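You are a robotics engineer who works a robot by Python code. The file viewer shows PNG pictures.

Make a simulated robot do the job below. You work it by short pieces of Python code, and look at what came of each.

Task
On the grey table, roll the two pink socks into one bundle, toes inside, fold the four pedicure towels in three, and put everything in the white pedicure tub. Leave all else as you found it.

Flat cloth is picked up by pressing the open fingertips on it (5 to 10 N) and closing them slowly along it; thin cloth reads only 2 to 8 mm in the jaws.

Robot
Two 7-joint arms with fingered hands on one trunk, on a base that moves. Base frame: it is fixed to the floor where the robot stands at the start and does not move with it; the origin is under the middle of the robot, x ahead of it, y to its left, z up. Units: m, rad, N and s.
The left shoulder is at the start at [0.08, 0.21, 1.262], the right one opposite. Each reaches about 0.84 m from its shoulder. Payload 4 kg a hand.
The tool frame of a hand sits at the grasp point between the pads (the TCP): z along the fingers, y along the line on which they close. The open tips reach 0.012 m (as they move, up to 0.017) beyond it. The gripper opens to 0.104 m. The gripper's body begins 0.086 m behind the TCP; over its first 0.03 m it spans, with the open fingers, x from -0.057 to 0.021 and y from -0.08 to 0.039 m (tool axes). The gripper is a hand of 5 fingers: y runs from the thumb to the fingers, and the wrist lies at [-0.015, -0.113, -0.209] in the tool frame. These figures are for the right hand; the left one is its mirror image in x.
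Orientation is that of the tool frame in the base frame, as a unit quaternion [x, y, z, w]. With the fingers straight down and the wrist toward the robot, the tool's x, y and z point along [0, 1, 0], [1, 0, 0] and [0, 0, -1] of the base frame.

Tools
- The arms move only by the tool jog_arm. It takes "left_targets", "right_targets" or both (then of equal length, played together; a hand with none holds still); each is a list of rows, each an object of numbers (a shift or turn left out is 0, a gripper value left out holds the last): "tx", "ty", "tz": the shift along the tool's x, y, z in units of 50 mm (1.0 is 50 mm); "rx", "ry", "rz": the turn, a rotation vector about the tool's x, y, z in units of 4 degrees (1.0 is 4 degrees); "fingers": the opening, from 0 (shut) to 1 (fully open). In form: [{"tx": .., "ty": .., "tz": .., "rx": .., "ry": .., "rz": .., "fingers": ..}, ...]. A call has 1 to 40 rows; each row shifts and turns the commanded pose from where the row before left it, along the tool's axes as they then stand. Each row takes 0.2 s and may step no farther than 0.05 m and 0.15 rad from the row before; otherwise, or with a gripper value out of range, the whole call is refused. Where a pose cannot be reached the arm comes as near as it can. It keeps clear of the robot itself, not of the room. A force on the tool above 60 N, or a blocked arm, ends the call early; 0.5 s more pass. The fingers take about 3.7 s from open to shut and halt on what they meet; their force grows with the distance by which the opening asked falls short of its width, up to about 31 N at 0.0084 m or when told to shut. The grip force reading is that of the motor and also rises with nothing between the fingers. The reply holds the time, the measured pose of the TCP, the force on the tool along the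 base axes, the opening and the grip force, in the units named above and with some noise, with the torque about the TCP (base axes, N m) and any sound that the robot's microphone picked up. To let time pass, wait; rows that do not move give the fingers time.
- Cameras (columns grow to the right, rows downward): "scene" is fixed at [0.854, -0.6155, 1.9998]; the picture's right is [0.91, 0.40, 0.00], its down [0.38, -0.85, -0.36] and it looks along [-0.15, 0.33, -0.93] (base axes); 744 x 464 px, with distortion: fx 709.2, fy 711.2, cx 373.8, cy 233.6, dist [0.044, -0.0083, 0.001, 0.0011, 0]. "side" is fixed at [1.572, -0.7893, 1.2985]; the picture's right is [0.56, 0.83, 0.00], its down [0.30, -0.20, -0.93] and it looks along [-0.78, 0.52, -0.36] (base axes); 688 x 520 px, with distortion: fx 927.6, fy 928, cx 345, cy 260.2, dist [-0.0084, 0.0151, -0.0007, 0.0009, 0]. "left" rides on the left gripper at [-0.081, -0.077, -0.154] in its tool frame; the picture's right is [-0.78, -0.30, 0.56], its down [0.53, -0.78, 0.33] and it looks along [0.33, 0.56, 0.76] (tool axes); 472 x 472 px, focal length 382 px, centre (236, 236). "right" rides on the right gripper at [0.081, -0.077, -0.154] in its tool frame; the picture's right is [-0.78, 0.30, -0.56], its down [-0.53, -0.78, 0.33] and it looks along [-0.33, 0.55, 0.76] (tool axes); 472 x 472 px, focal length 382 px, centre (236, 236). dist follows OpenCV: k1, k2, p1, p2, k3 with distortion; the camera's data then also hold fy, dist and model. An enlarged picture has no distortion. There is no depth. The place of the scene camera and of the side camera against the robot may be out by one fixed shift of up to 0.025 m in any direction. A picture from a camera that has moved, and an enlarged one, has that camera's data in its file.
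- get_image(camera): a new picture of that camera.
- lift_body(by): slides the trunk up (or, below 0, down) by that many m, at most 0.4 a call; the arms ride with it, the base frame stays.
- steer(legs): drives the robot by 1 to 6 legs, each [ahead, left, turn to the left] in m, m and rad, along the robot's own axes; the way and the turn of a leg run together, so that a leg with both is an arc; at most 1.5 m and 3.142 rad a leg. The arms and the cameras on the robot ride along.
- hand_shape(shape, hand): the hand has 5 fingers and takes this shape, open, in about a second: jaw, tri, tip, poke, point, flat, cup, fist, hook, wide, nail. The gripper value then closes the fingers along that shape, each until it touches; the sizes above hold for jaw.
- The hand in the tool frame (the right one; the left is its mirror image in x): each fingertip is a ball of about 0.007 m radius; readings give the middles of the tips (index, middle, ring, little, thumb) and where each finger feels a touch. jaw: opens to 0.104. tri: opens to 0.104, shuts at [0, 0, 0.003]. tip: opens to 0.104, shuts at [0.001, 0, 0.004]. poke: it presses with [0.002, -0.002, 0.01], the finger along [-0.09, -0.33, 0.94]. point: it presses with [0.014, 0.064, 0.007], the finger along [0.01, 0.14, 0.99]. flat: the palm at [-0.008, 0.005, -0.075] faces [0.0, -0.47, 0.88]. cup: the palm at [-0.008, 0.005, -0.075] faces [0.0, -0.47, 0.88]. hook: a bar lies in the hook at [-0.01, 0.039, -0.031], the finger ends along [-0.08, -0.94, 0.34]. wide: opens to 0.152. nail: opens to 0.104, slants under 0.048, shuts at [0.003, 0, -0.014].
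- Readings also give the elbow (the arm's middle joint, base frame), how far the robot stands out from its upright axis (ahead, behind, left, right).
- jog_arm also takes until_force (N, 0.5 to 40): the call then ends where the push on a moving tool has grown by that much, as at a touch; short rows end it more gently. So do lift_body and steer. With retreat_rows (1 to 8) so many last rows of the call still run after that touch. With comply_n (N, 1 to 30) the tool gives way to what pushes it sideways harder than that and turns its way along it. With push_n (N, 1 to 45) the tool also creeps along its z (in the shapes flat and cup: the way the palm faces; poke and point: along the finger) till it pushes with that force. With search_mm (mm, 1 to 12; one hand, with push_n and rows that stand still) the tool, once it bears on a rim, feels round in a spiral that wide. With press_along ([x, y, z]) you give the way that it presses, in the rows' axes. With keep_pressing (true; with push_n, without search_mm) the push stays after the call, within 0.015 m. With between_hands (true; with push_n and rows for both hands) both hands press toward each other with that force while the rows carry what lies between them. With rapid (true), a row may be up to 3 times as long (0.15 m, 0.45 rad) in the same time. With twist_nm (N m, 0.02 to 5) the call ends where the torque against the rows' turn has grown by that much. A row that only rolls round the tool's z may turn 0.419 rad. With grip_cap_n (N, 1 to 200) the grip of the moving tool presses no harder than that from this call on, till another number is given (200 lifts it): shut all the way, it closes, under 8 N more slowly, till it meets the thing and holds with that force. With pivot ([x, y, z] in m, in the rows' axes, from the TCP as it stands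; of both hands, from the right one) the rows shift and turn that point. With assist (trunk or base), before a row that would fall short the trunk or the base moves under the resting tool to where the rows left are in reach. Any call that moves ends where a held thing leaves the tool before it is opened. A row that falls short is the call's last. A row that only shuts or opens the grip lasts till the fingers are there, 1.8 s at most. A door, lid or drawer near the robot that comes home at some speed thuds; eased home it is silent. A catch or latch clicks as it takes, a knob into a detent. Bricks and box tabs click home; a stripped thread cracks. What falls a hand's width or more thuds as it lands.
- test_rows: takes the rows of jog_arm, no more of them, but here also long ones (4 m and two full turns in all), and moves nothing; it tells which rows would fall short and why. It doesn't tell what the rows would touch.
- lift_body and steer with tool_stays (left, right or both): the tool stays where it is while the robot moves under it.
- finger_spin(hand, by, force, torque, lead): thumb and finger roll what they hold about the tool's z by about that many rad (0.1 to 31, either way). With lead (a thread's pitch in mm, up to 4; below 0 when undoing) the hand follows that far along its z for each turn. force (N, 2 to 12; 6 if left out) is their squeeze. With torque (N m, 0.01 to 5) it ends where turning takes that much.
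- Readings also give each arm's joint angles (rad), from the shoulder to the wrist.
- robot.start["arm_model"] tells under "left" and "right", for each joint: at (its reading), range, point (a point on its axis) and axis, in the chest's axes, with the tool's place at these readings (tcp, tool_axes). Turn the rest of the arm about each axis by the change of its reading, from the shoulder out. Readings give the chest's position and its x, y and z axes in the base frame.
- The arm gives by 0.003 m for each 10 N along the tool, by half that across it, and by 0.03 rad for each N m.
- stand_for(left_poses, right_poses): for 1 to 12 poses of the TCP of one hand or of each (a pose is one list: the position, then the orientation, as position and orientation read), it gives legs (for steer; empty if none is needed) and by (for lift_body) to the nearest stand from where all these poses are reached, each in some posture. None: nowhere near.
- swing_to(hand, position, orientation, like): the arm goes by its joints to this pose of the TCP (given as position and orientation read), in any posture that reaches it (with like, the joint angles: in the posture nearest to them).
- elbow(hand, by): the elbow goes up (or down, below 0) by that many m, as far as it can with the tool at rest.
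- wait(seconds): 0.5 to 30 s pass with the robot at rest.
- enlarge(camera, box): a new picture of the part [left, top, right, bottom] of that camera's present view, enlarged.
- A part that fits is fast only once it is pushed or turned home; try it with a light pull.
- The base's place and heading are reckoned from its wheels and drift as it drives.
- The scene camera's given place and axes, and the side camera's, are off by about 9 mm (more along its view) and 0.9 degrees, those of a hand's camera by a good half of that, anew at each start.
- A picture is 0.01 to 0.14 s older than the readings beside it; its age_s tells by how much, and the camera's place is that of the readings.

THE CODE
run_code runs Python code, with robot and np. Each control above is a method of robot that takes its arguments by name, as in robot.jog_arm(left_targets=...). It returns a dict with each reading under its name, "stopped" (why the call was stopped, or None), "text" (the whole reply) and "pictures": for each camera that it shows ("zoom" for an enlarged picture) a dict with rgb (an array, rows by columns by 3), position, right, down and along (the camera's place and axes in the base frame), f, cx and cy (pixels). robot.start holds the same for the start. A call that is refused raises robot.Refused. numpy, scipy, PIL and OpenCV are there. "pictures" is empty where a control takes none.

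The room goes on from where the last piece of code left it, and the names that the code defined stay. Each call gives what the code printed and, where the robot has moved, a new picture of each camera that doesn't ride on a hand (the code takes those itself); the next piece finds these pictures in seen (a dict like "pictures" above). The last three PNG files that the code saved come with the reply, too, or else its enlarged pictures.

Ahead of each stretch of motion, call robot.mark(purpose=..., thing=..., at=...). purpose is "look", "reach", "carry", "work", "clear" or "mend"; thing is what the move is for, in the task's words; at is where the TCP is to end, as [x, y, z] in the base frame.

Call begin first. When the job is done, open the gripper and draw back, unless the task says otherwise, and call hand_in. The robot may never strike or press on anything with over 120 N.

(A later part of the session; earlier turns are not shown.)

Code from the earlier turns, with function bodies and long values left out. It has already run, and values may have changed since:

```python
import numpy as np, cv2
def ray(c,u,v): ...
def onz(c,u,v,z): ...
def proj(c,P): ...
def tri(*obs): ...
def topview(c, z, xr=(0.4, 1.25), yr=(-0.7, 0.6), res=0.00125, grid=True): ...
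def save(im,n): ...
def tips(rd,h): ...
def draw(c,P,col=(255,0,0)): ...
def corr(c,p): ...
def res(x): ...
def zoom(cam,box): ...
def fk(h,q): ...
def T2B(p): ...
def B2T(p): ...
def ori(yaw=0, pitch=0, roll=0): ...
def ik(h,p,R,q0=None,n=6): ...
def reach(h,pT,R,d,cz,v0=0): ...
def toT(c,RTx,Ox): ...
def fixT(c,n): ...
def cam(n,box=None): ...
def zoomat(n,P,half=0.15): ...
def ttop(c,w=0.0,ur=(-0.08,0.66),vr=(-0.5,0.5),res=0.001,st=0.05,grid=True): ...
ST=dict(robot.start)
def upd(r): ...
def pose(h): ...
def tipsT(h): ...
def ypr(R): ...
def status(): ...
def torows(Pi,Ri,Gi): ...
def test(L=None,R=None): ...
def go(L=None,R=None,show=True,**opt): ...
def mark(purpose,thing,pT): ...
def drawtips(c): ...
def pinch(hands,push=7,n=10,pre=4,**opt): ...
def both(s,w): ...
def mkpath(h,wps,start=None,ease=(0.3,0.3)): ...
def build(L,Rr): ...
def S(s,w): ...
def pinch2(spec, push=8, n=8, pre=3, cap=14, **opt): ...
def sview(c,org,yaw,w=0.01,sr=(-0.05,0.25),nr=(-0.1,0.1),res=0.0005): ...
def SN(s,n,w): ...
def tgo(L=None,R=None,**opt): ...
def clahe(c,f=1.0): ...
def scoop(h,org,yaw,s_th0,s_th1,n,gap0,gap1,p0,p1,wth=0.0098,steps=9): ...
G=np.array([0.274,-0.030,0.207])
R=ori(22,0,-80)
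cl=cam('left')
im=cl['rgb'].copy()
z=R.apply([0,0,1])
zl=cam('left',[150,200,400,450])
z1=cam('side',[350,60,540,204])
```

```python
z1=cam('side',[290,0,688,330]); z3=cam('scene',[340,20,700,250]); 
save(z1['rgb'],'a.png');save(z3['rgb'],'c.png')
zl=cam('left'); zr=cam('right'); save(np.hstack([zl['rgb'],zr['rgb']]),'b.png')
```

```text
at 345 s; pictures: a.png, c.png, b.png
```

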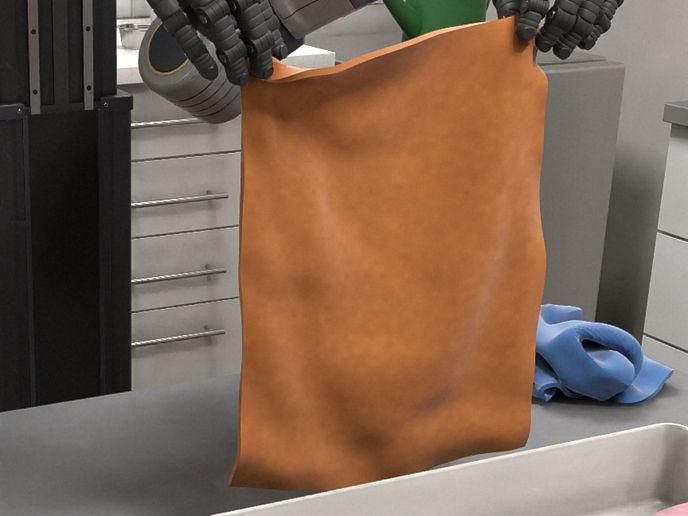

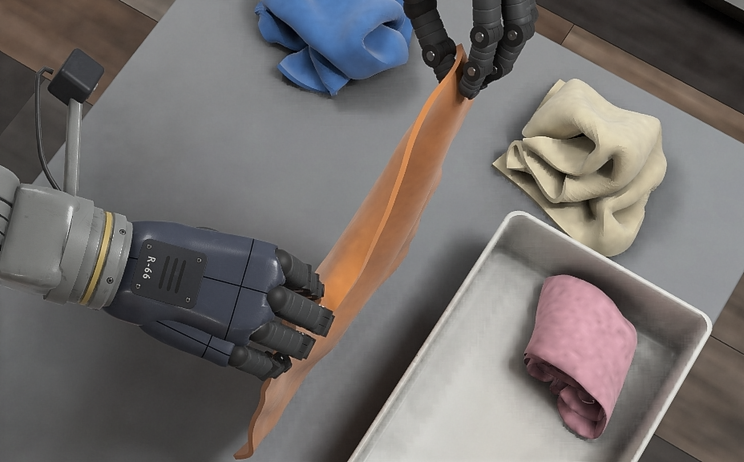

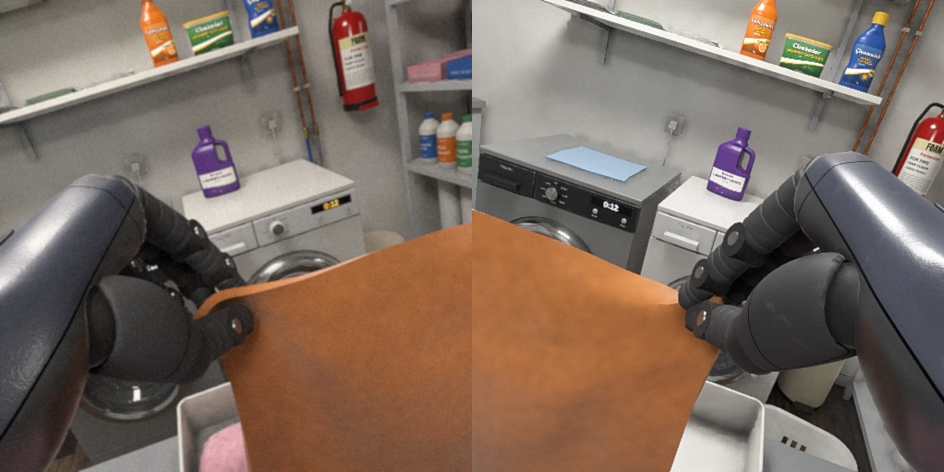

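```python
p,e=tri((z1,230,485),(z3,236,457)); print('BR',p.round(3),e)
def onplane(c,u,v,ax,val):
    o,d=ray(c,u,v); return o+d*(val-o[ax])/d[ax]
for nm,uv in dict(BL=(526,446),BR=(230,485),TLedge=(515,17),Tmid=(380,52),TR=(275,65),Lside=(547,80),Lmid=(546,260),Rside=(242,100),Rmid=(240,300)).items():
    print(nm,[onplane(z1,*uv,0,x).round(3) for x in(0.305,0.32,0.335)])
p,e=tri((z1,522,14),(z3,461,46)); print('TL',p.round(3),e)
```

```text
BR [ 0.307 -0.113  0.047] [0.0001, 0.0001]
BL [array([0.305, 0.153, 0.028]), array([0.32 , 0.14 , 0.036]), array([0.335, 0.127, 0.045])]
BR [array([ 0.305, -0.112,  0.045]), array([ 0.32 , -0.12 ,  0.053]), array([ 0.335, -0.128,  0.061])]
TLedge [array([0.305, 0.103, 0.361]), array([0.32 , 0.091, 0.363]), array([0.335, 0.079, 0.365])]
Tmid [array([ 0.305, -0.007,  0.343]), array([ 0.32 , -0.017,  0.346]), array([ 0.335, -0.027,  0.348])]
TR [array([ 0.305, -0.087,  0.34 ]), array([ 0.32 , -0.095,  0.342]), array([ 0.335, -0.104,  0.345])]
Lside [array([0.305, 0.137, 0.315]), array([0.32 , 0.124, 0.318]), array([0.335, 0.111, 0.321])]
Lmid [array([0.305, 0.153, 0.181]), array([0.32 , 0.14 , 0.186]), array([0.335, 0.127, 0.191])]
Rside [array([ 0.305, -0.11 ,  0.319]), array([ 0.32 , -0.119,  0.322]), array([ 0.335, -0.127,  0.325])]
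Rmid [array([ 0.305, -0.108,  0.183]), array([ 0.32 , -0.116,  0.189]), array([ 0.335, -0.124,  0.194])]
TL [0.307 0.11  0.364] [0.0025, 0.0025]
at 345 s; pictures: none, as the robot has not moved
```

```python
def both(wps,vl,vr,gl=0.,gr=0.):
    # wps: (u,w,pitch,lean,nrows)
    L=[([u,vl,w],ori(0,p,-ro),gl,n) for u,w,p,ro,n in wps]
    Rr=[([u,vr,w],ori(0,p,ro),gr,n) for u,w,p,ro,n in wps]
    return L,Rr
mark('work','orange pedicure towel',[0.095,0.10,0.115])
r=tgo(*both([(0.315,0.305,-35,28,3),(0.275,0.262,-35,26,4),(0.19,0.19,-30,22,5),(0.095,0.12,-22,18,6)],0.104,-0.104))
zs=zoomat('scene',[0.2,0,0.0],0.2); save(ttop(zs,0.004,(0.03,0.40),(-0.2,0.2),0.0006,0.02),'a.png')
```

```text
["left joints allow a turn about the tool's z of: [1.396, -0.349]", "right joints allow a turn about the tool's z of: [0.0, -2.967]"]
t 350.3 stopped None
left p [0.095  0.1033 0.12  ] ypr [  0.3 -21.8 -18.2] F [-0.8 -1.2  1.2] w 0.0031 gf 13.9 tipw [0.1211 0.1161 0.1135 0.1201 0.1163] q [-0.25 -0.86 -0.04  2.01 -0.07 -0.08  0.38]
right p [ 0.0947 -0.1033  0.1204] ypr [ -0.  -22.3  17.9] F [-1.3 -2.   0.7] w 0.0 gf 14.3 tipw [0.1197 0.1131 0.1122 0.1187 0.1147] q [ 0.24 -0.89 -0.18  2.    1.18 -0.3  -1.17]
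at 350 s; pictures: scene, side, a.png
```

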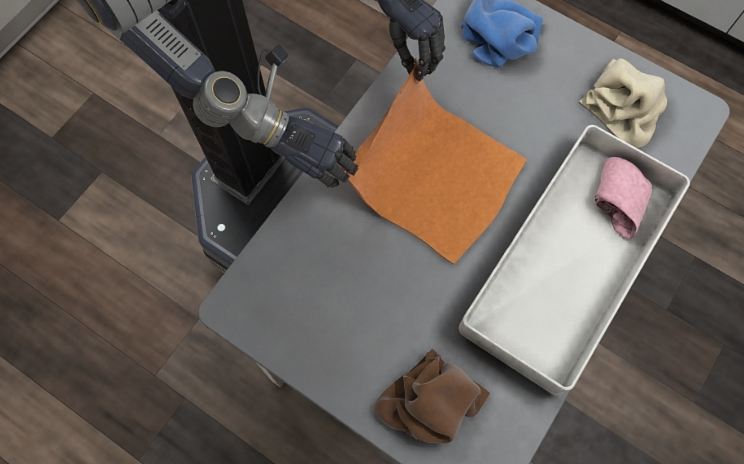

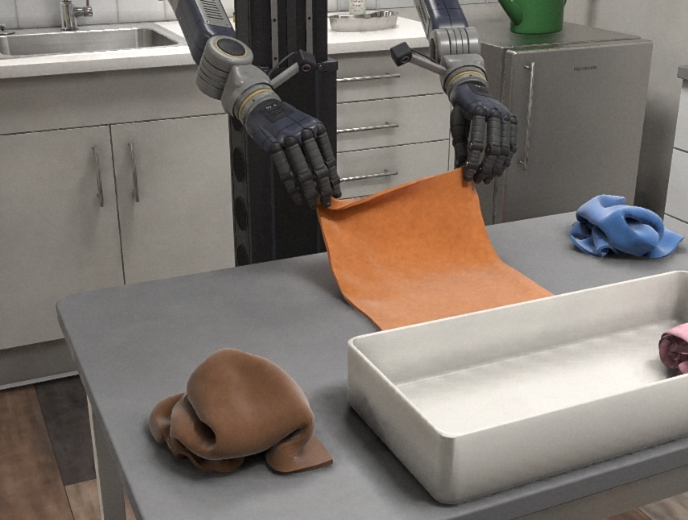

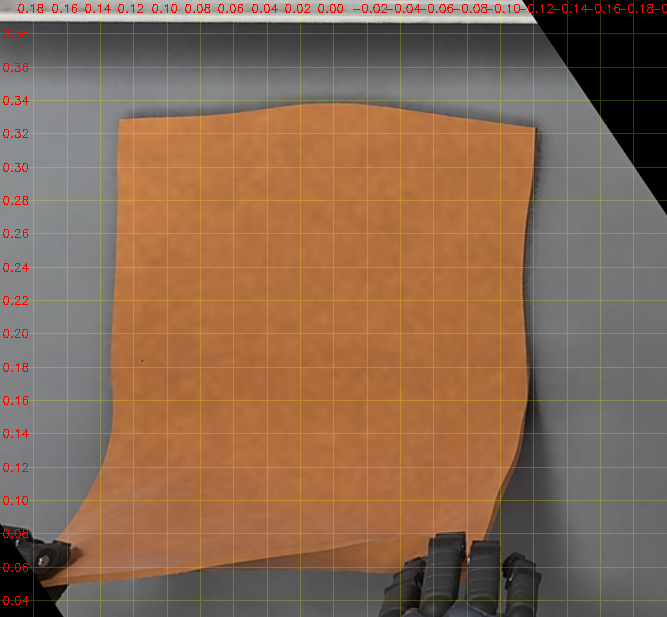

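```python
mark('work','orange pedicure towel',[0.19,0.107,0.03])
r=tgo(*both([(0.125,0.105,-8,16,4),(0.165,0.075,10,14,4),(0.19,0.032,25,12,5)],0.107,-0.104))
zs=zoomat('scene',[0.2,0,0.0],0.2); save(ttop(zs,0.012,(0.03,0.40),(-0.2,0.2),0.0006,0.02),'a.png')
z1=zoomat('side',[0.18,0,0.03],0.11); save(z1['rgb'],'b.png')
zl=cam('left'); zr=cam('right'); save(np.hstack([zl['rgb'],zr['rgb']]),'c.png')
```

```text
["left joints allow a turn about the tool's z of: [2.269, -2.443]", "right joints allow a turn about the tool's z of: [2.269, -2.094]"]
t 355.1 stopped None
left p [0.1909 0.1071 0.0322] ypr [  0.   25.  -11.8] F [ 1.6 -0.3  1.5] w 0.0031 gf 13.7 tipw [0.026  0.026  0.025  0.0324 0.0331] q [-0.42  0.05  0.31  1.52  0.13 -1.34  0.2 ]
right p [ 0.1908 -0.104   0.0315] ypr [ 0.1 25.1 12.2] F [-0.1 -0.3  1.2] w 0.0 gf 14.0 tipw [0.0317 0.0231 0.0254 0.0333 0.0316] q [ 0.52  0.09 -0.76  1.5   0.18 -1.32  0.34]
at 355 s; pictures: scene, side, a.png, b.png, c.png
```

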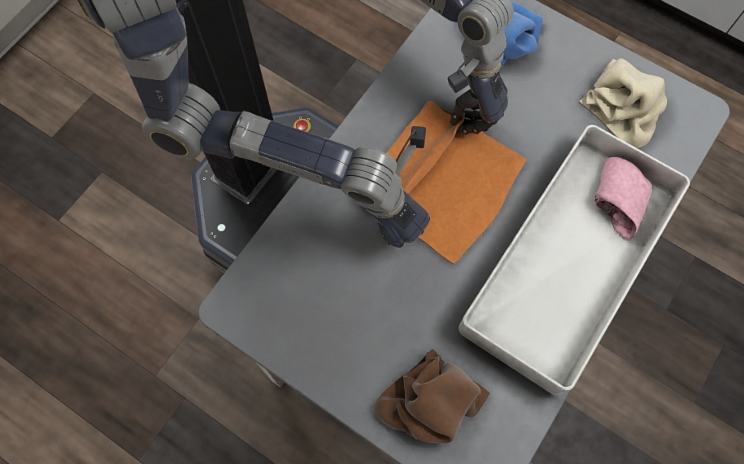

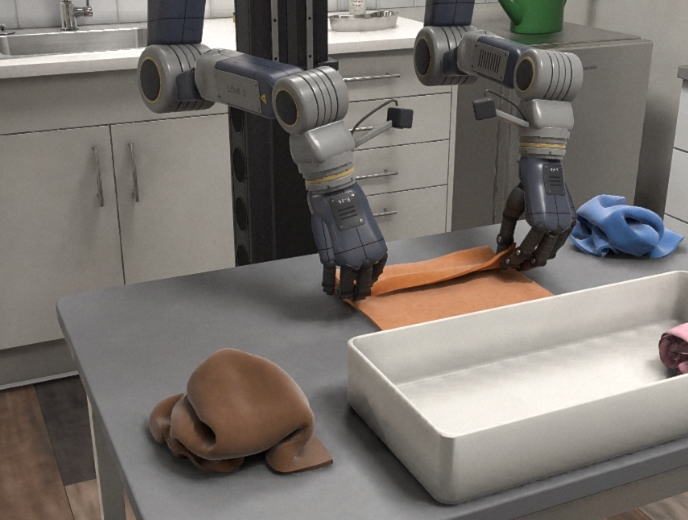

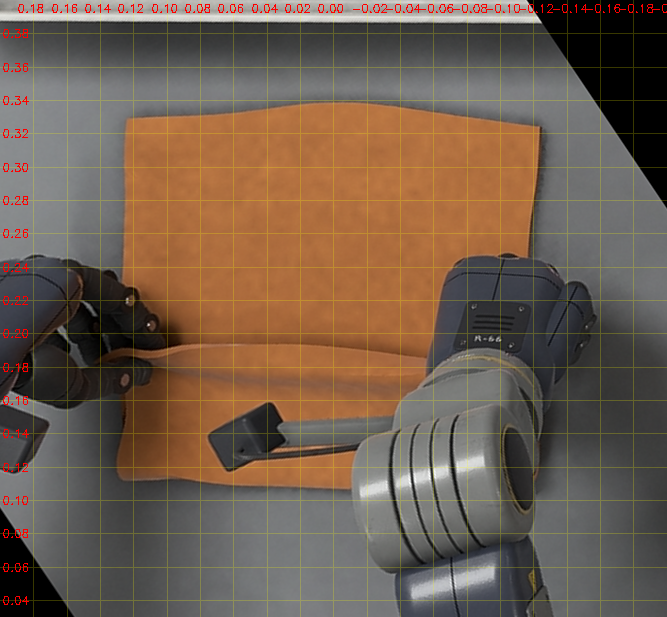

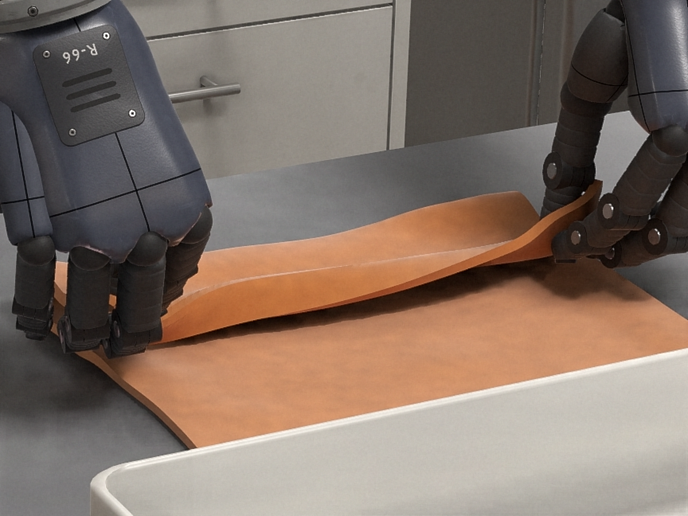

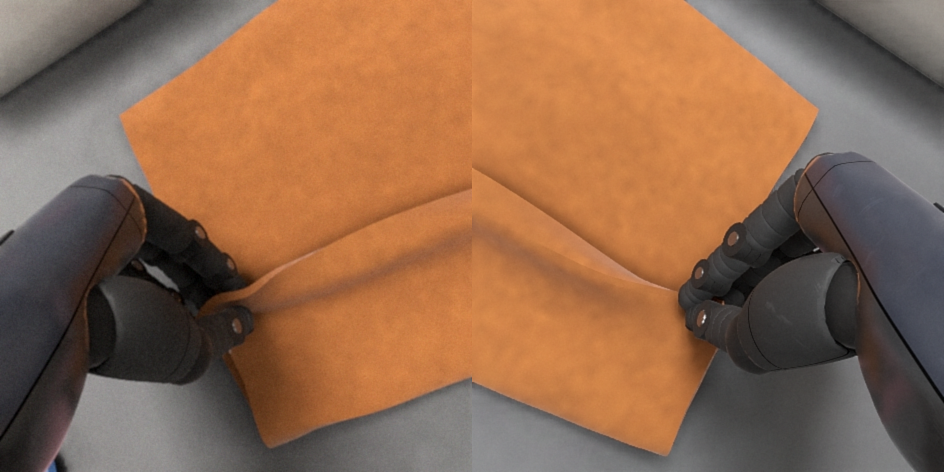

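```python
mark('clear','orange pedicure towel',[0.30,0.108,0.06])
L,Rr=both([(0.195,0.031,25,12,2)],0.107,-0.104,0.12,0.12)
L2,R2=both([(0.198,0.033,24,12,4)],0.107,-0.104,0.38,0.38)
L3,R3=both([(0.212,0.065,18,10,3),(0.29,0.065,4,6,4)],0.107,-0.102,0.5,0.5)
r=tgo(L+L2+L3,Rr+R2+R3)
zs=zoomat('scene',[0.2,0,0.0],0.2); save(ttop(zs,0.008,(0.03,0.40),(-0.2,0.2),0.0006,0.02),'a.png')
z1=zoomat('side',[0.18,0,0.03],0.11); save(z1['rgb'],'b.png')
zl=cam('left'); zr=cam('right'); save(np.hstack([zl['rgb'],zr['rgb']]),'c.png')
```

```text
["left joints allow a turn about the tool's z of: [2.618, -2.618]", "right joints allow a turn about the tool's z of: [2.443, -2.443]"]
t 358.1 stopped None
left p [0.2906 0.1061 0.065 ] ypr [-0.   4.1 -6.2] F [0.2 0.5 0.9] w 0.0513 gf 0.1 tipw [0.0594 0.0568 0.0594 0.0695 0.0644] q [-0.42  0.13  0.28  1.5  -0.03 -1.04  0.19]
right p [ 0.29   -0.1025  0.0648] ypr [0.2 4.2 6.1] F [-2.3 -1.2  1. ] w 0.05 gf 0.0 tipw [0.0593 0.0576 0.0594 0.0692 0.0642] q [ 0.42  0.19 -0.79  1.48  0.   -1.04  0.44]
at 358 s; pictures: scene, side, a.png, b.png, c.png
```

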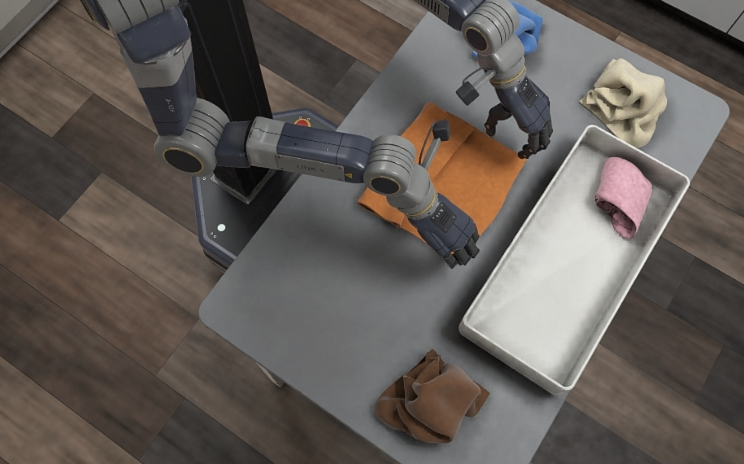

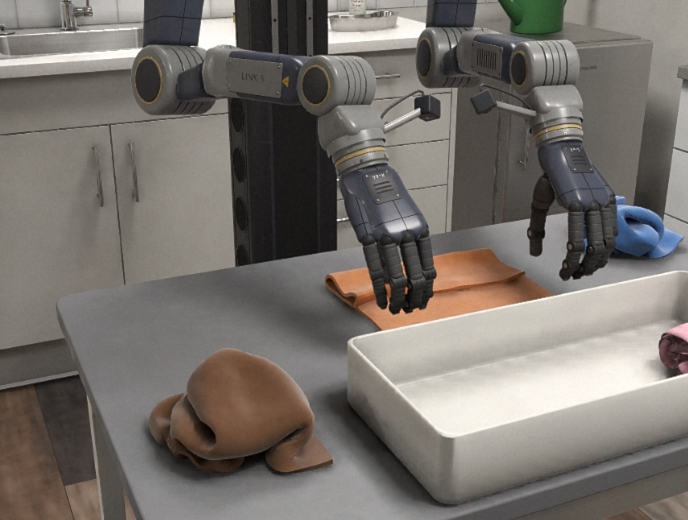

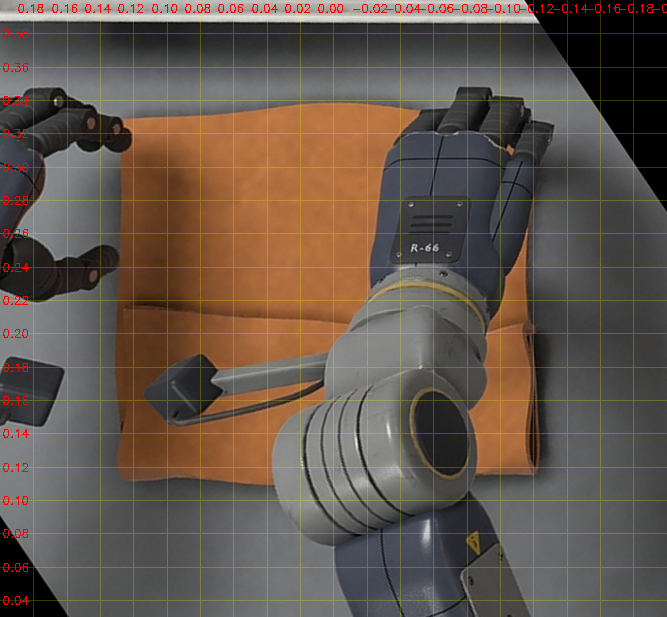

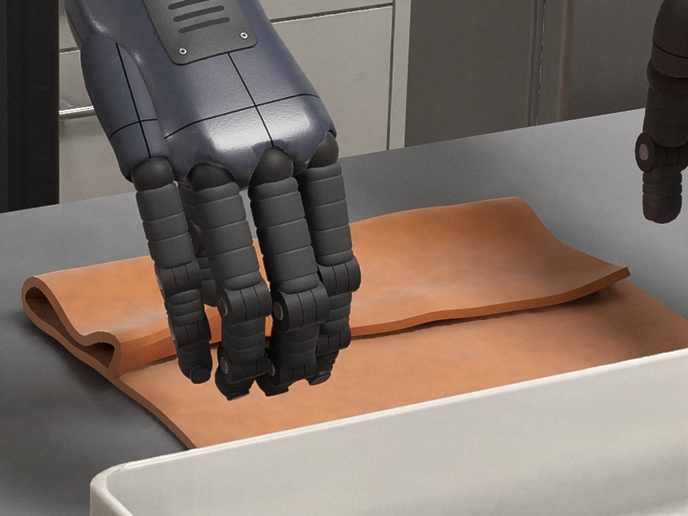

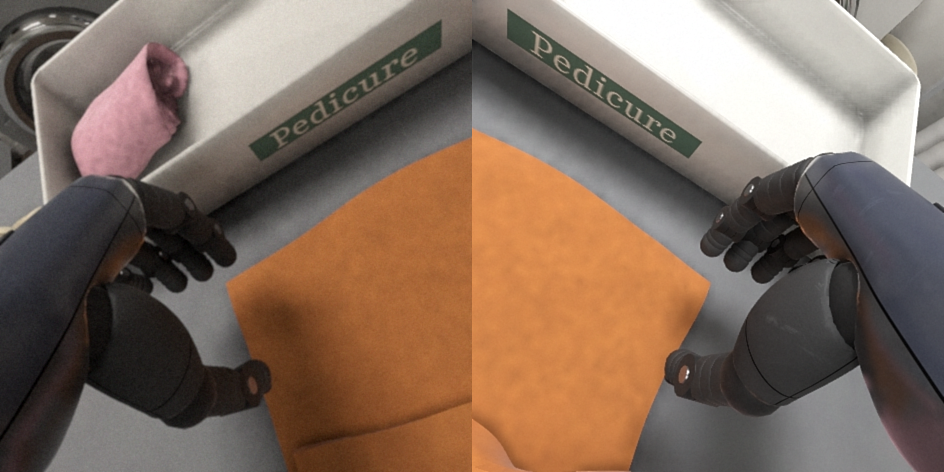

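```python
PL=np.array([0.318,0.108,0.0175]);PR=np.array([0.3135,-0.101,0.0175])
mark('reach','orange pedicure towel',PL)
r=tgo([(PL+[-0.003,0,0.015],ori(0,2,-4),0.4,3),(PL,ori(0,2,-4),0.38,3)],[(PR+[-0.003,0,0.015],ori(0,2,4),0.4,3),(PR,ori(0,2,4),0.38,3)],show=False)
if r:
    r=pinch2({'left':([-0.015,0,0],ori(0,0,-4)),'right':([-0.015,0,0],ori(0,0,4))},push=7,n=7,pre=2,cap=14)
zl=cam('left',[140,220,340,420]); zr=cam('right',[132,220,332,420]); save(np.hstack([zl['rgb'],zr['rgb']]),'c.png')
```

```text
['left_mean force: [-0.01, -0.99, 8.08]', 'right_mean force: [-0.63, -0.76, 7.74]']
t 363.1 stopped None
left p [0.3038 0.1079 0.0168] ypr [ 0.1  0.  -3.7] F [ 0.4 -0.6  7.4] w 0.0 gf 12.2 tipw [0.0124 0.0106 0.0144 0.0257 0.013 ] q [-0.43  0.13  0.26  1.32 -0.11 -0.8   0.23]
right p [ 0.2998 -0.1005  0.0163] ypr [-0.3  0.   4.1] F [-1.7 -1.2  7.4] w 0.0 gf 13.6 tipw [0.0124 0.0105 0.0131 0.0257 0.012 ] q [ 0.42  0.18 -0.85  1.31 -0.12 -0.82  0.55]
at 363 s; pictures: scene, side, c.png
```

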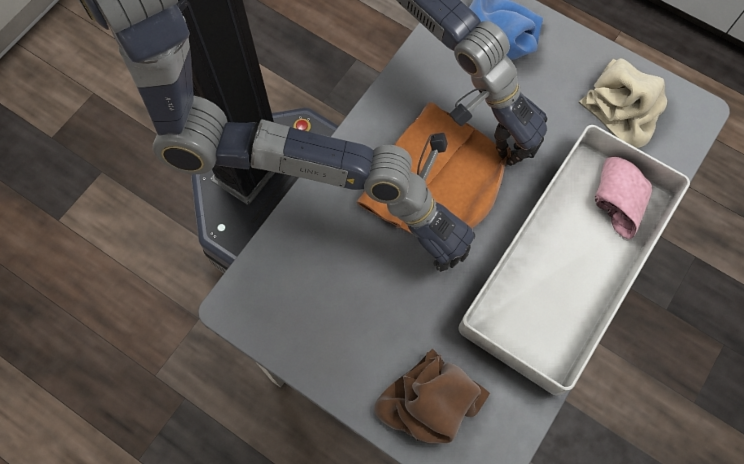

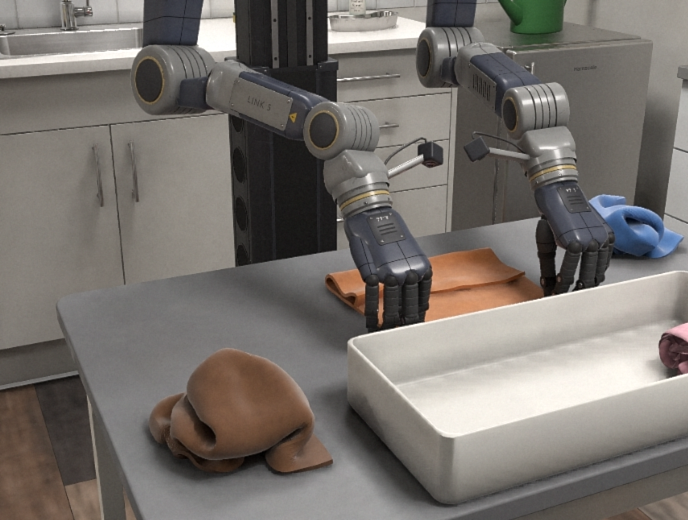

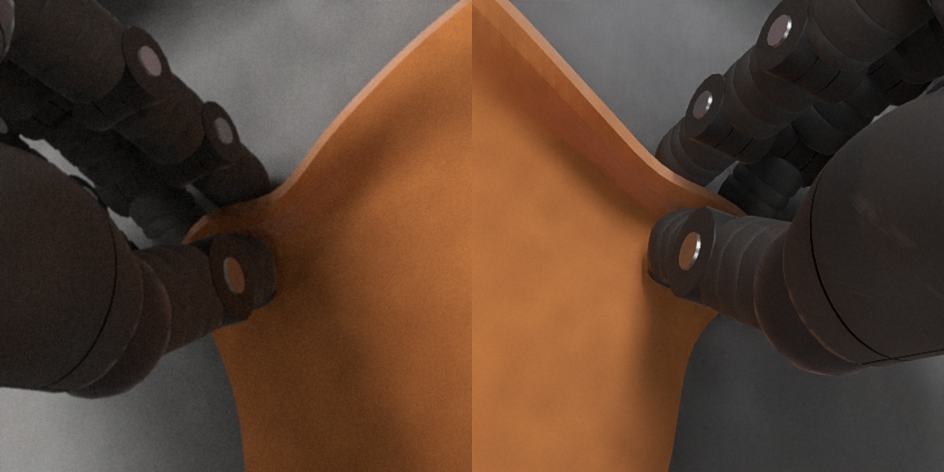

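```python
mark('work','orange pedicure towel',[0.145,0.107,0.045])
r=tgo(*both([(0.292,0.042,-4,5,3),(0.258,0.075,-14,8,3),(0.21,0.087,-25,10,3),(0.168,0.07,-34,12,3),(0.146,0.046,-40,12,3)],0.108,-0.101))
zs=zoomat('scene',[0.2,0,0.0],0.2); save(ttop(zs,0.012,(0.03,0.30),(-0.2,0.2),0.0006,0.02),'a.png')
z1=zoomat('side',[0.16,0,0.03],0.11); save(z1['rgb'],'b.png')
zl=cam('left'); zr=cam('right'); save(np.hstack([zl['rgb'],zr['rgb']]),'c.png')
```

```text
["left joints allow a turn about the tool's z of: [3.491, -0.175]", "right joints allow a turn about the tool's z of: [0.524, -1.745]"]
t 367.1 stopped None
left p [0.144  0.1087 0.0429] ypr [  0.1 -39.7 -12.1] F [-0.2 -1.1  0.9] w 0.0 gf 14.1 tipw [0.0446 0.0409 0.0384 0.0453 0.0357] q [ 0.3  -0.63 -0.17  1.45 -0.59  0.56  0.5 ]
right p [ 0.144  -0.1008  0.0426] ypr [  0.2 -40.   11.7] F [-1.8 -0.8 -0.4] w 0.0 gf 13.9 tipw [0.0442 0.0402 0.0364 0.0465 0.0351] q [ 0.01 -0.59 -0.22  1.43  0.06  0.5  -0.01]
at 367 s; pictures: scene, side, a.png, b.png, c.png
```

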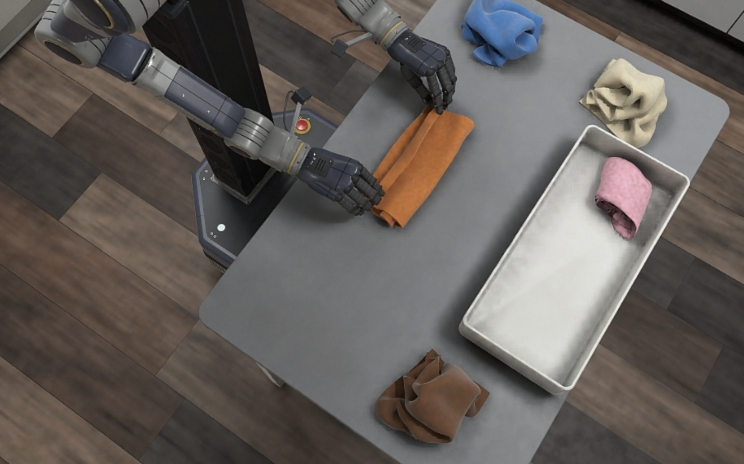

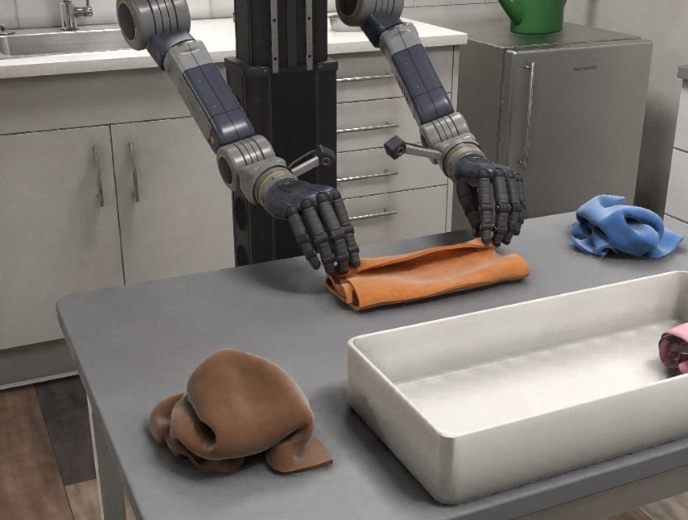

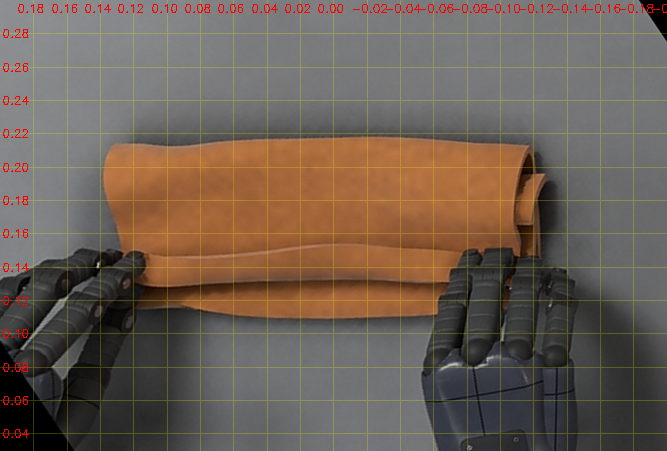

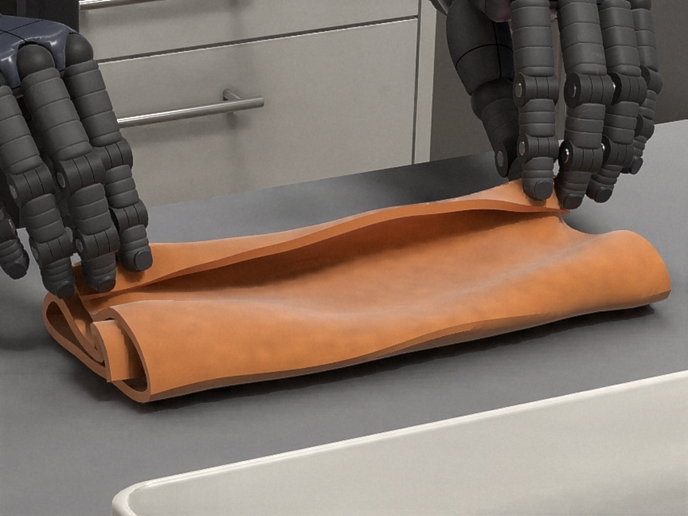

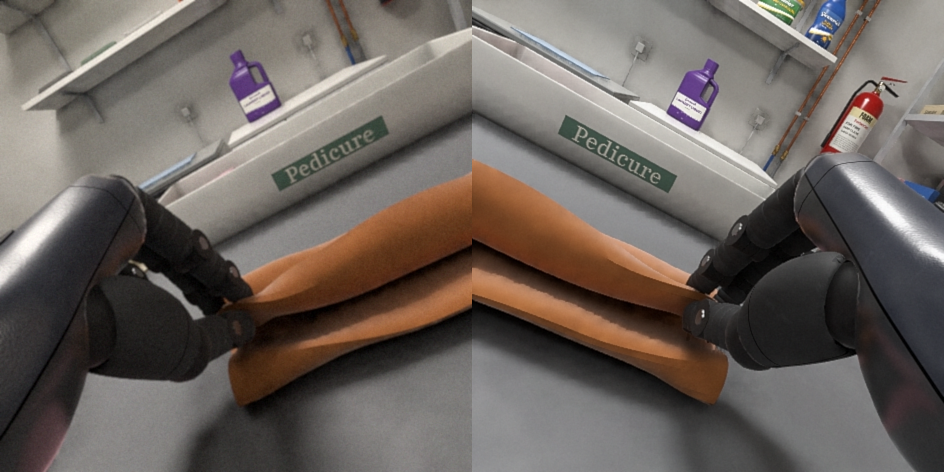

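```python
mark('clear','orange pedicure towel',[0.11,0.107,0.055])
L,Rr=both([(0.141,0.043,-52,12,3)],0.108,-0.101)
L2,R2=both([(0.141,0.052,-52,12,4)],0.108,-0.101,0.28,0.28)
L3,R3=both([(0.108,0.058,-46,10,4)],0.108,-0.101,0.45,0.45)
r=tgo(L+L2+L3,Rr+R2+R3)
zs=zoomat('scene',[0.2,0,0.0],0.2); save(ttop(zs,0.015,(0.03,0.30),(-0.2,0.2),0.0006,0.02),'a.png')
z1=zoomat('side',[0.16,0,0.03],0.11); save(z1['rgb'],'b.png')
zl=cam('left'); zr=cam('right'); save(np.hstack([zl['rgb'],zr['rgb']]),'c.png')
```

```text
["left joints allow a turn about the tool's z of: [2.967, 0.0]", "right joints allow a turn about the tool's z of: [0.698, -1.92]"]
t 369.9 stopped None
left p [0.1083 0.1085 0.0579] ypr [ -0.1 -46.1 -10.1] F [-0.9 -2.3 -1.7] w 0.0462 gf 0.0 tipw [0.0771 0.0756 0.0768 0.0852 0.0335] q [ 0.35 -0.73 -0.14  1.42 -0.53  0.79  0.37]
right p [ 0.1087 -0.1013  0.0578] ypr [ -0.2 -46.4  10.2] F [-1.3 -0.9 -2.2] w 0.0459 gf 0.1 tipw [0.0782 0.0763 0.0773 0.0838 0.0333] q [ 0.03 -0.68 -0.24  1.4   0.05  0.73 -0.06]
at 370 s; pictures: scene, side, a.png, b.png, c.png
```

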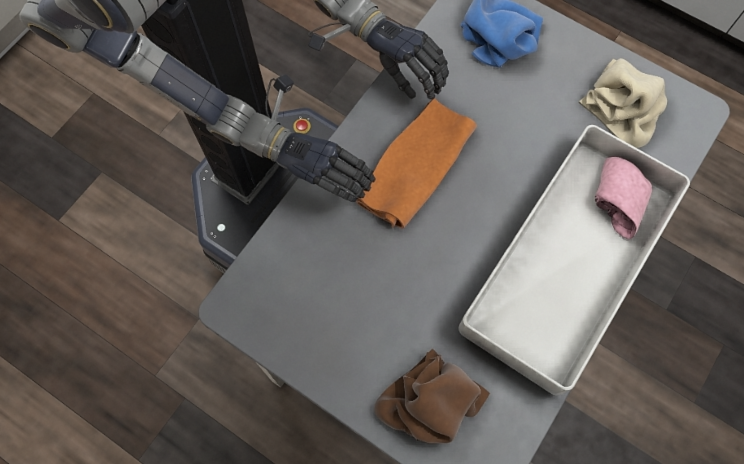

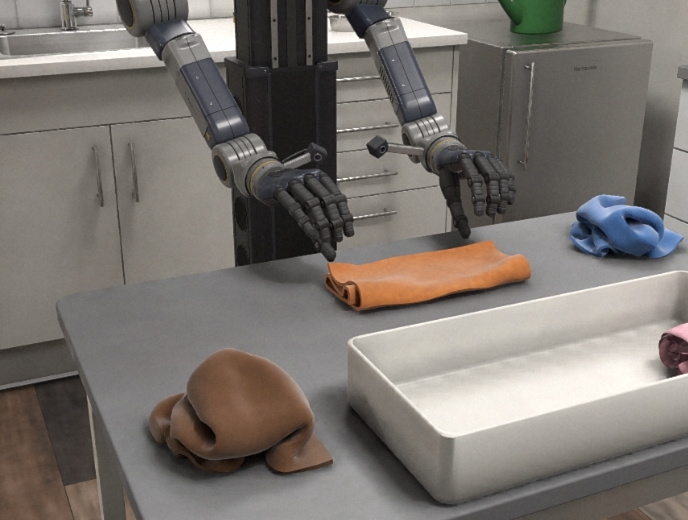

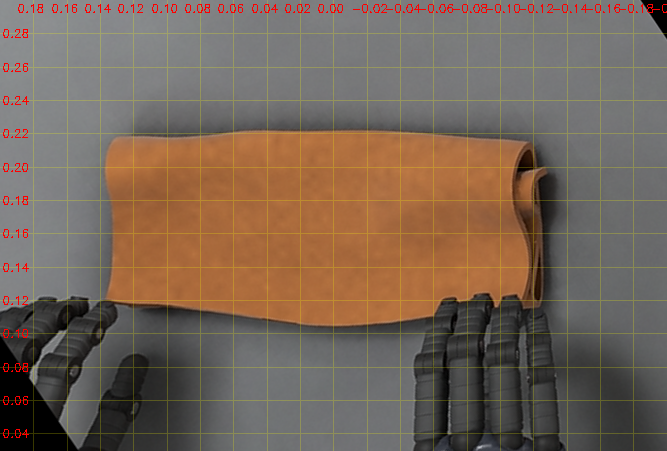

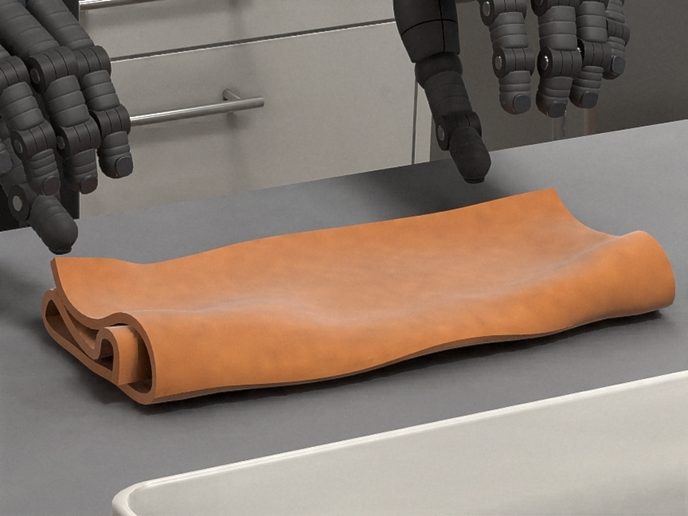

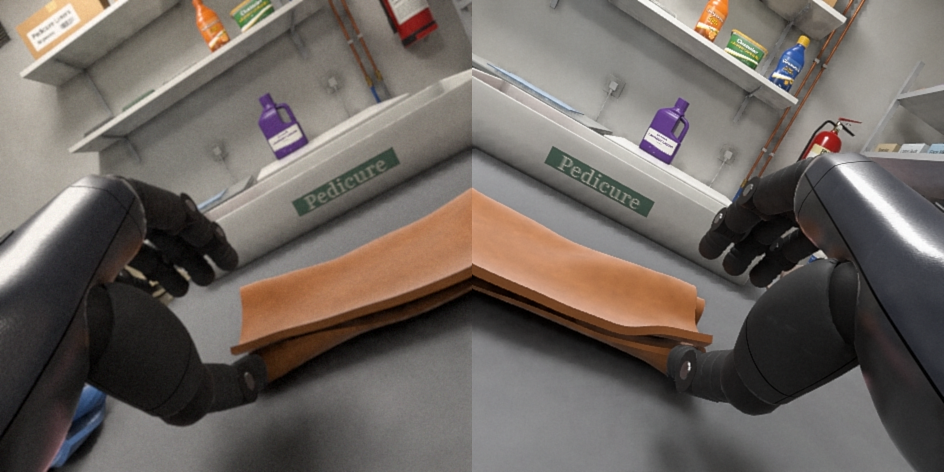

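```python
zs=zoomat('scene',[0.48,0,0.03],0.22)
save(np.vstack([ttop(zs,w,(0.36,0.62),(-0.26,0.26),0.0007,0.02) for w in(0.005,0.04,0.07)]),'a.png')
for nm,c,uv in[('Lfold',zl,(250,375)),('Rfold',zr,(200,365))]: pass
print(ST['left_fingertips'])
```

```text
[[-0.0067, 0.0295, 0.0042], [0.0111, 0.0302, 0.0039], [0.0288, 0.031, -0.0001], [0.0431, 0.0331, -0.0128], [0.0009, -0.0308, 0.003]]
at 370 s; pictures: a.png
```

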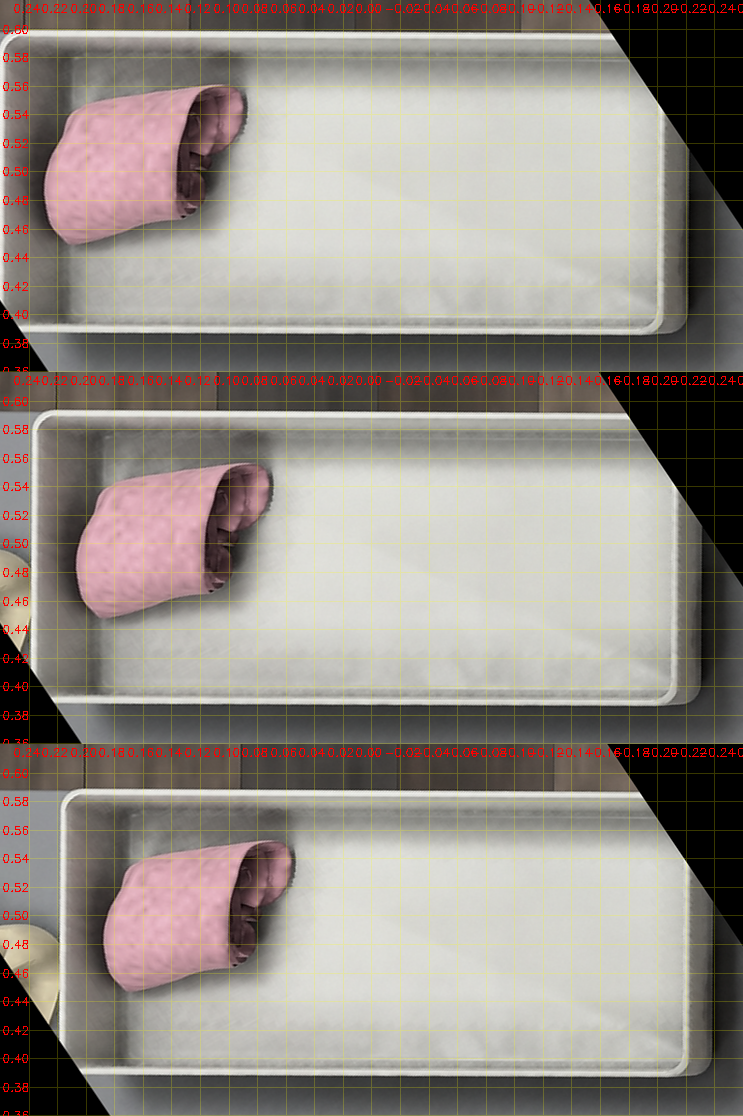

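```python
def thumbwp(h,u,v,w,pitch,gap,lean,n,g=None,yaw=0):
    s=-1 if h=='left' else 1
    R=ori(yaw,pitch,s*lean)
    return (np.array([u,v,w])-R.apply([0,-(gap/2+0.0072),0.003]),R,gap/0.104 if g is None else g,n)
def scoop2(h,ue,v,lean=13):
    return [thumbwp(h,ue-0.017,v,0.022,-26,0.050,lean,3),thumbwp(h,ue-0.013,v,0.0118,-16,0.047,lean,3),
            thumbwp(h,ue+0.001,v,0.0112,-20,0.031,lean,4),thumbwp(h,ue+0.015,v,0.0112,-32,0.017,lean,4),
            thumbwp(h,ue+0.022,v,0.0115,-42,0.010,lean,3,g=0.),thumbwp(h,ue+0.022,v,0.0115,-42,0.010,lean,2,g=0.)]
WL=scoop2('left',0.112,0.080); WR=scoop2('right',0.111,-0.075)
mark('reach','orange pedicure towel',WL[-1][0])
r=tgo(WL[:3],WR[:3],grip_cap_n=14)
z1=zoomat('side',[0.15,-0.05,0.03],0.08); save(z1['rgb'],'b.png')
zl=cam('left',[130,210,350,430]); zr=cam('right',[122,210,342,430]); save(np.hstack([zl['rgb'],zr['rgb']]),'c.png')
```

```text
["left joints allow a turn about the tool's z of: [2.443, -0.175]", "right joints allow a turn about the tool's z of: [0.175, -1.222]"]
t 372.3 stopped None
left p [0.1332 0.0806 0.0216] ypr [ -0.1 -20.1 -12.8] F [-0.5 -2.4  1. ] w 0.0265 gf 2.7 tipw [0.0258 0.0237 0.0211 0.0301 0.0167] q [ 0.04 -0.59 -0.22  1.62 -0.55 -0.02  0.66]
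right p [ 0.132  -0.0758  0.0213] ypr [  0.1 -19.7  12.8] F [-1.4 -1.3  0.9] w 0.0241 gf 3.9 tipw [0.0239 0.0231 0.0204 0.0298 0.0187] q [ 0.21 -0.61 -0.35  1.6   0.1  -0.03 -0.09]
at 372 s; pictures: scene, side, b.png, c.png
```

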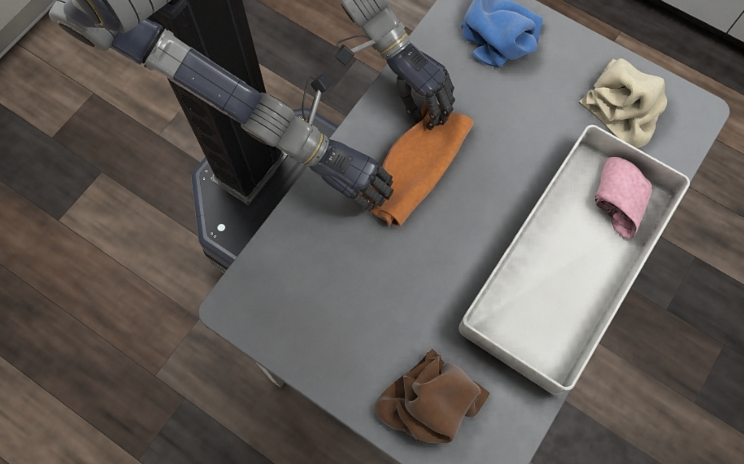

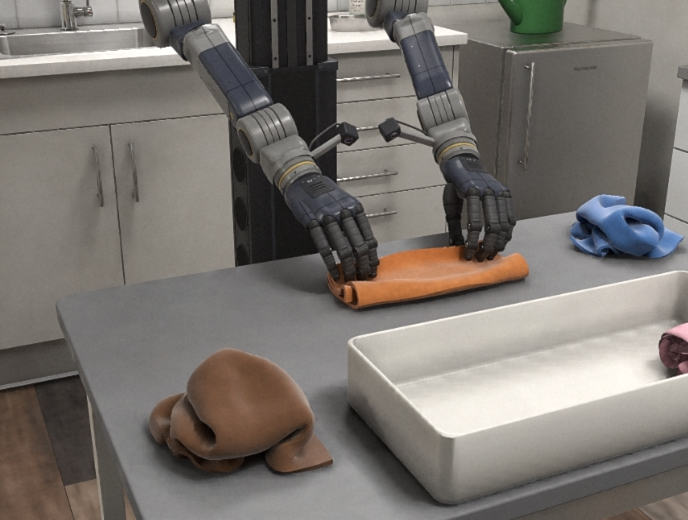

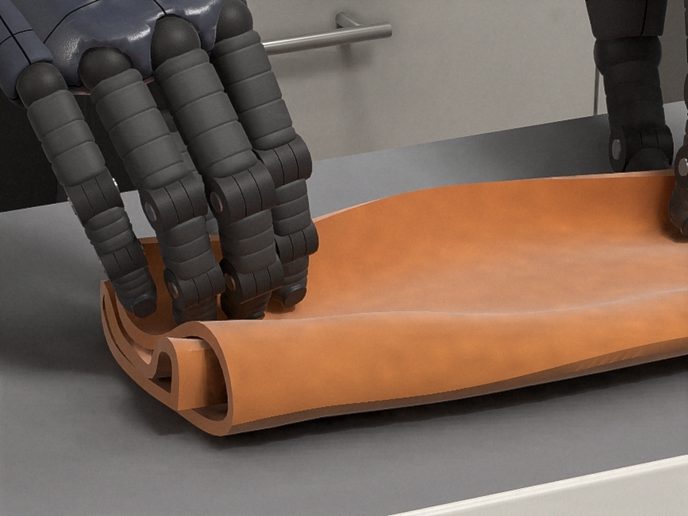

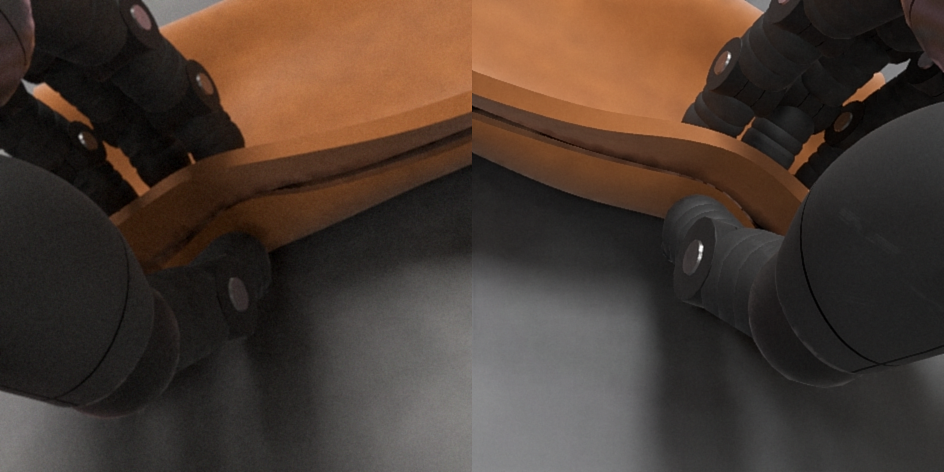

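```python
for h in('left','right'): print(ST[h+'_fingertips'], tipsT(h).round(4))
print([l for l in r['text'].split('\n') if 'touch' in l or 'feel' in l])
print(WL[2][0],WR[2][0])
```

```text
[[-0.0059, 0.0172, 0.0032], [0.0113, 0.0216, 0.0032], [0.0291, 0.0187, 0.0009], [0.0431, 0.0194, -0.0118], [-0.0014, -0.0118, 0.0012]] [[0.15   0.0741 0.0258]
 [0.1555 0.0909 0.0237]
 [0.1534 0.1087 0.0211]
 [0.1509 0.1252 0.0301]
 [0.1224 0.079  0.0167]]
[[0.0057, 0.0155, 0.0041], [-0.0104, 0.0189, 0.0026], [-0.0267, 0.0183, 0.0016], [-0.0432, 0.0188, -0.0122], [0.0013, -0.008, 0.0002]] [[ 0.1475 -0.0693  0.0239]
 [ 0.1515 -0.0853  0.0231]
 [ 0.1519 -0.1014  0.0204]
 [ 0.1491 -0.1206  0.0298]
 [ 0.1245 -0.0745  0.0187]]
[]
[0.1333 0.0807 0.0217] [ 0.1323 -0.0757  0.0217]
at 372 s; pictures: none, as the robot has not moved
```

```python
r=tgo(WL[3:],WR[3:],grip_cap_n=14)
for h in('left','right'): print(ST[h+'_fingertips'])
z1=zoomat('side',[0.15,-0.05,0.03],0.08); save(z1['rgb'],'b.png')
zl=cam('left',[130,210,350,430]); zr=cam('right',[122,210,342,430]); save(np.hstack([zl['rgb'],zr['rgb']]),'c.png')
```

```text
['left_mean force: [-1.21, -2.26, 0.86]', 'right_mean force: [-2.48, -0.89, -0.23]', "left joints allow a turn about the tool's z of: [2.967, 0.0]", "right joints allow a turn about the tool's z of: [0.524, -1.745]"]
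t 375.5 stopped None
left p [0.1411 0.0799 0.0219] ypr [  0.5 -42.1 -13.4] F [-0.7 -2.4  1. ] w 0.0105 gf 14.6 tipw [0.0283 0.0261 0.0223 0.0299 0.0164] q [ 0.46 -0.6  -0.27  1.29 -0.6   0.7   0.42]
right p [ 0.1405 -0.0756  0.0219] ypr [  0.2 -42.1  12.9] F [-2.2 -1.2 -0.2] w 0.0119 gf 13.8 tipw [0.0286 0.026  0.0242 0.0305 0.0177] q [ 0.06 -0.53 -0.31  1.28  0.08  0.63 -0.04]
[[-0.0067, 0.0126, 0.0044], [0.0112, 0.0133, 0.0038], [0.0282, 0.0091, 0.0011], [0.0431, 0.0103, -0.0118], [-0.0005, -0.0072, 0.001]]
[[0.0056, 0.0128, 0.0039], [-0.0115, 0.0122, 0.003], [-0.027, 0.0104, 0.0003], [-0.0434, 0.0113, -0.0114], [0.0024, -0.0055, 0.0012]]
at 375 s; pictures: scene, side, b.png, c.png
```

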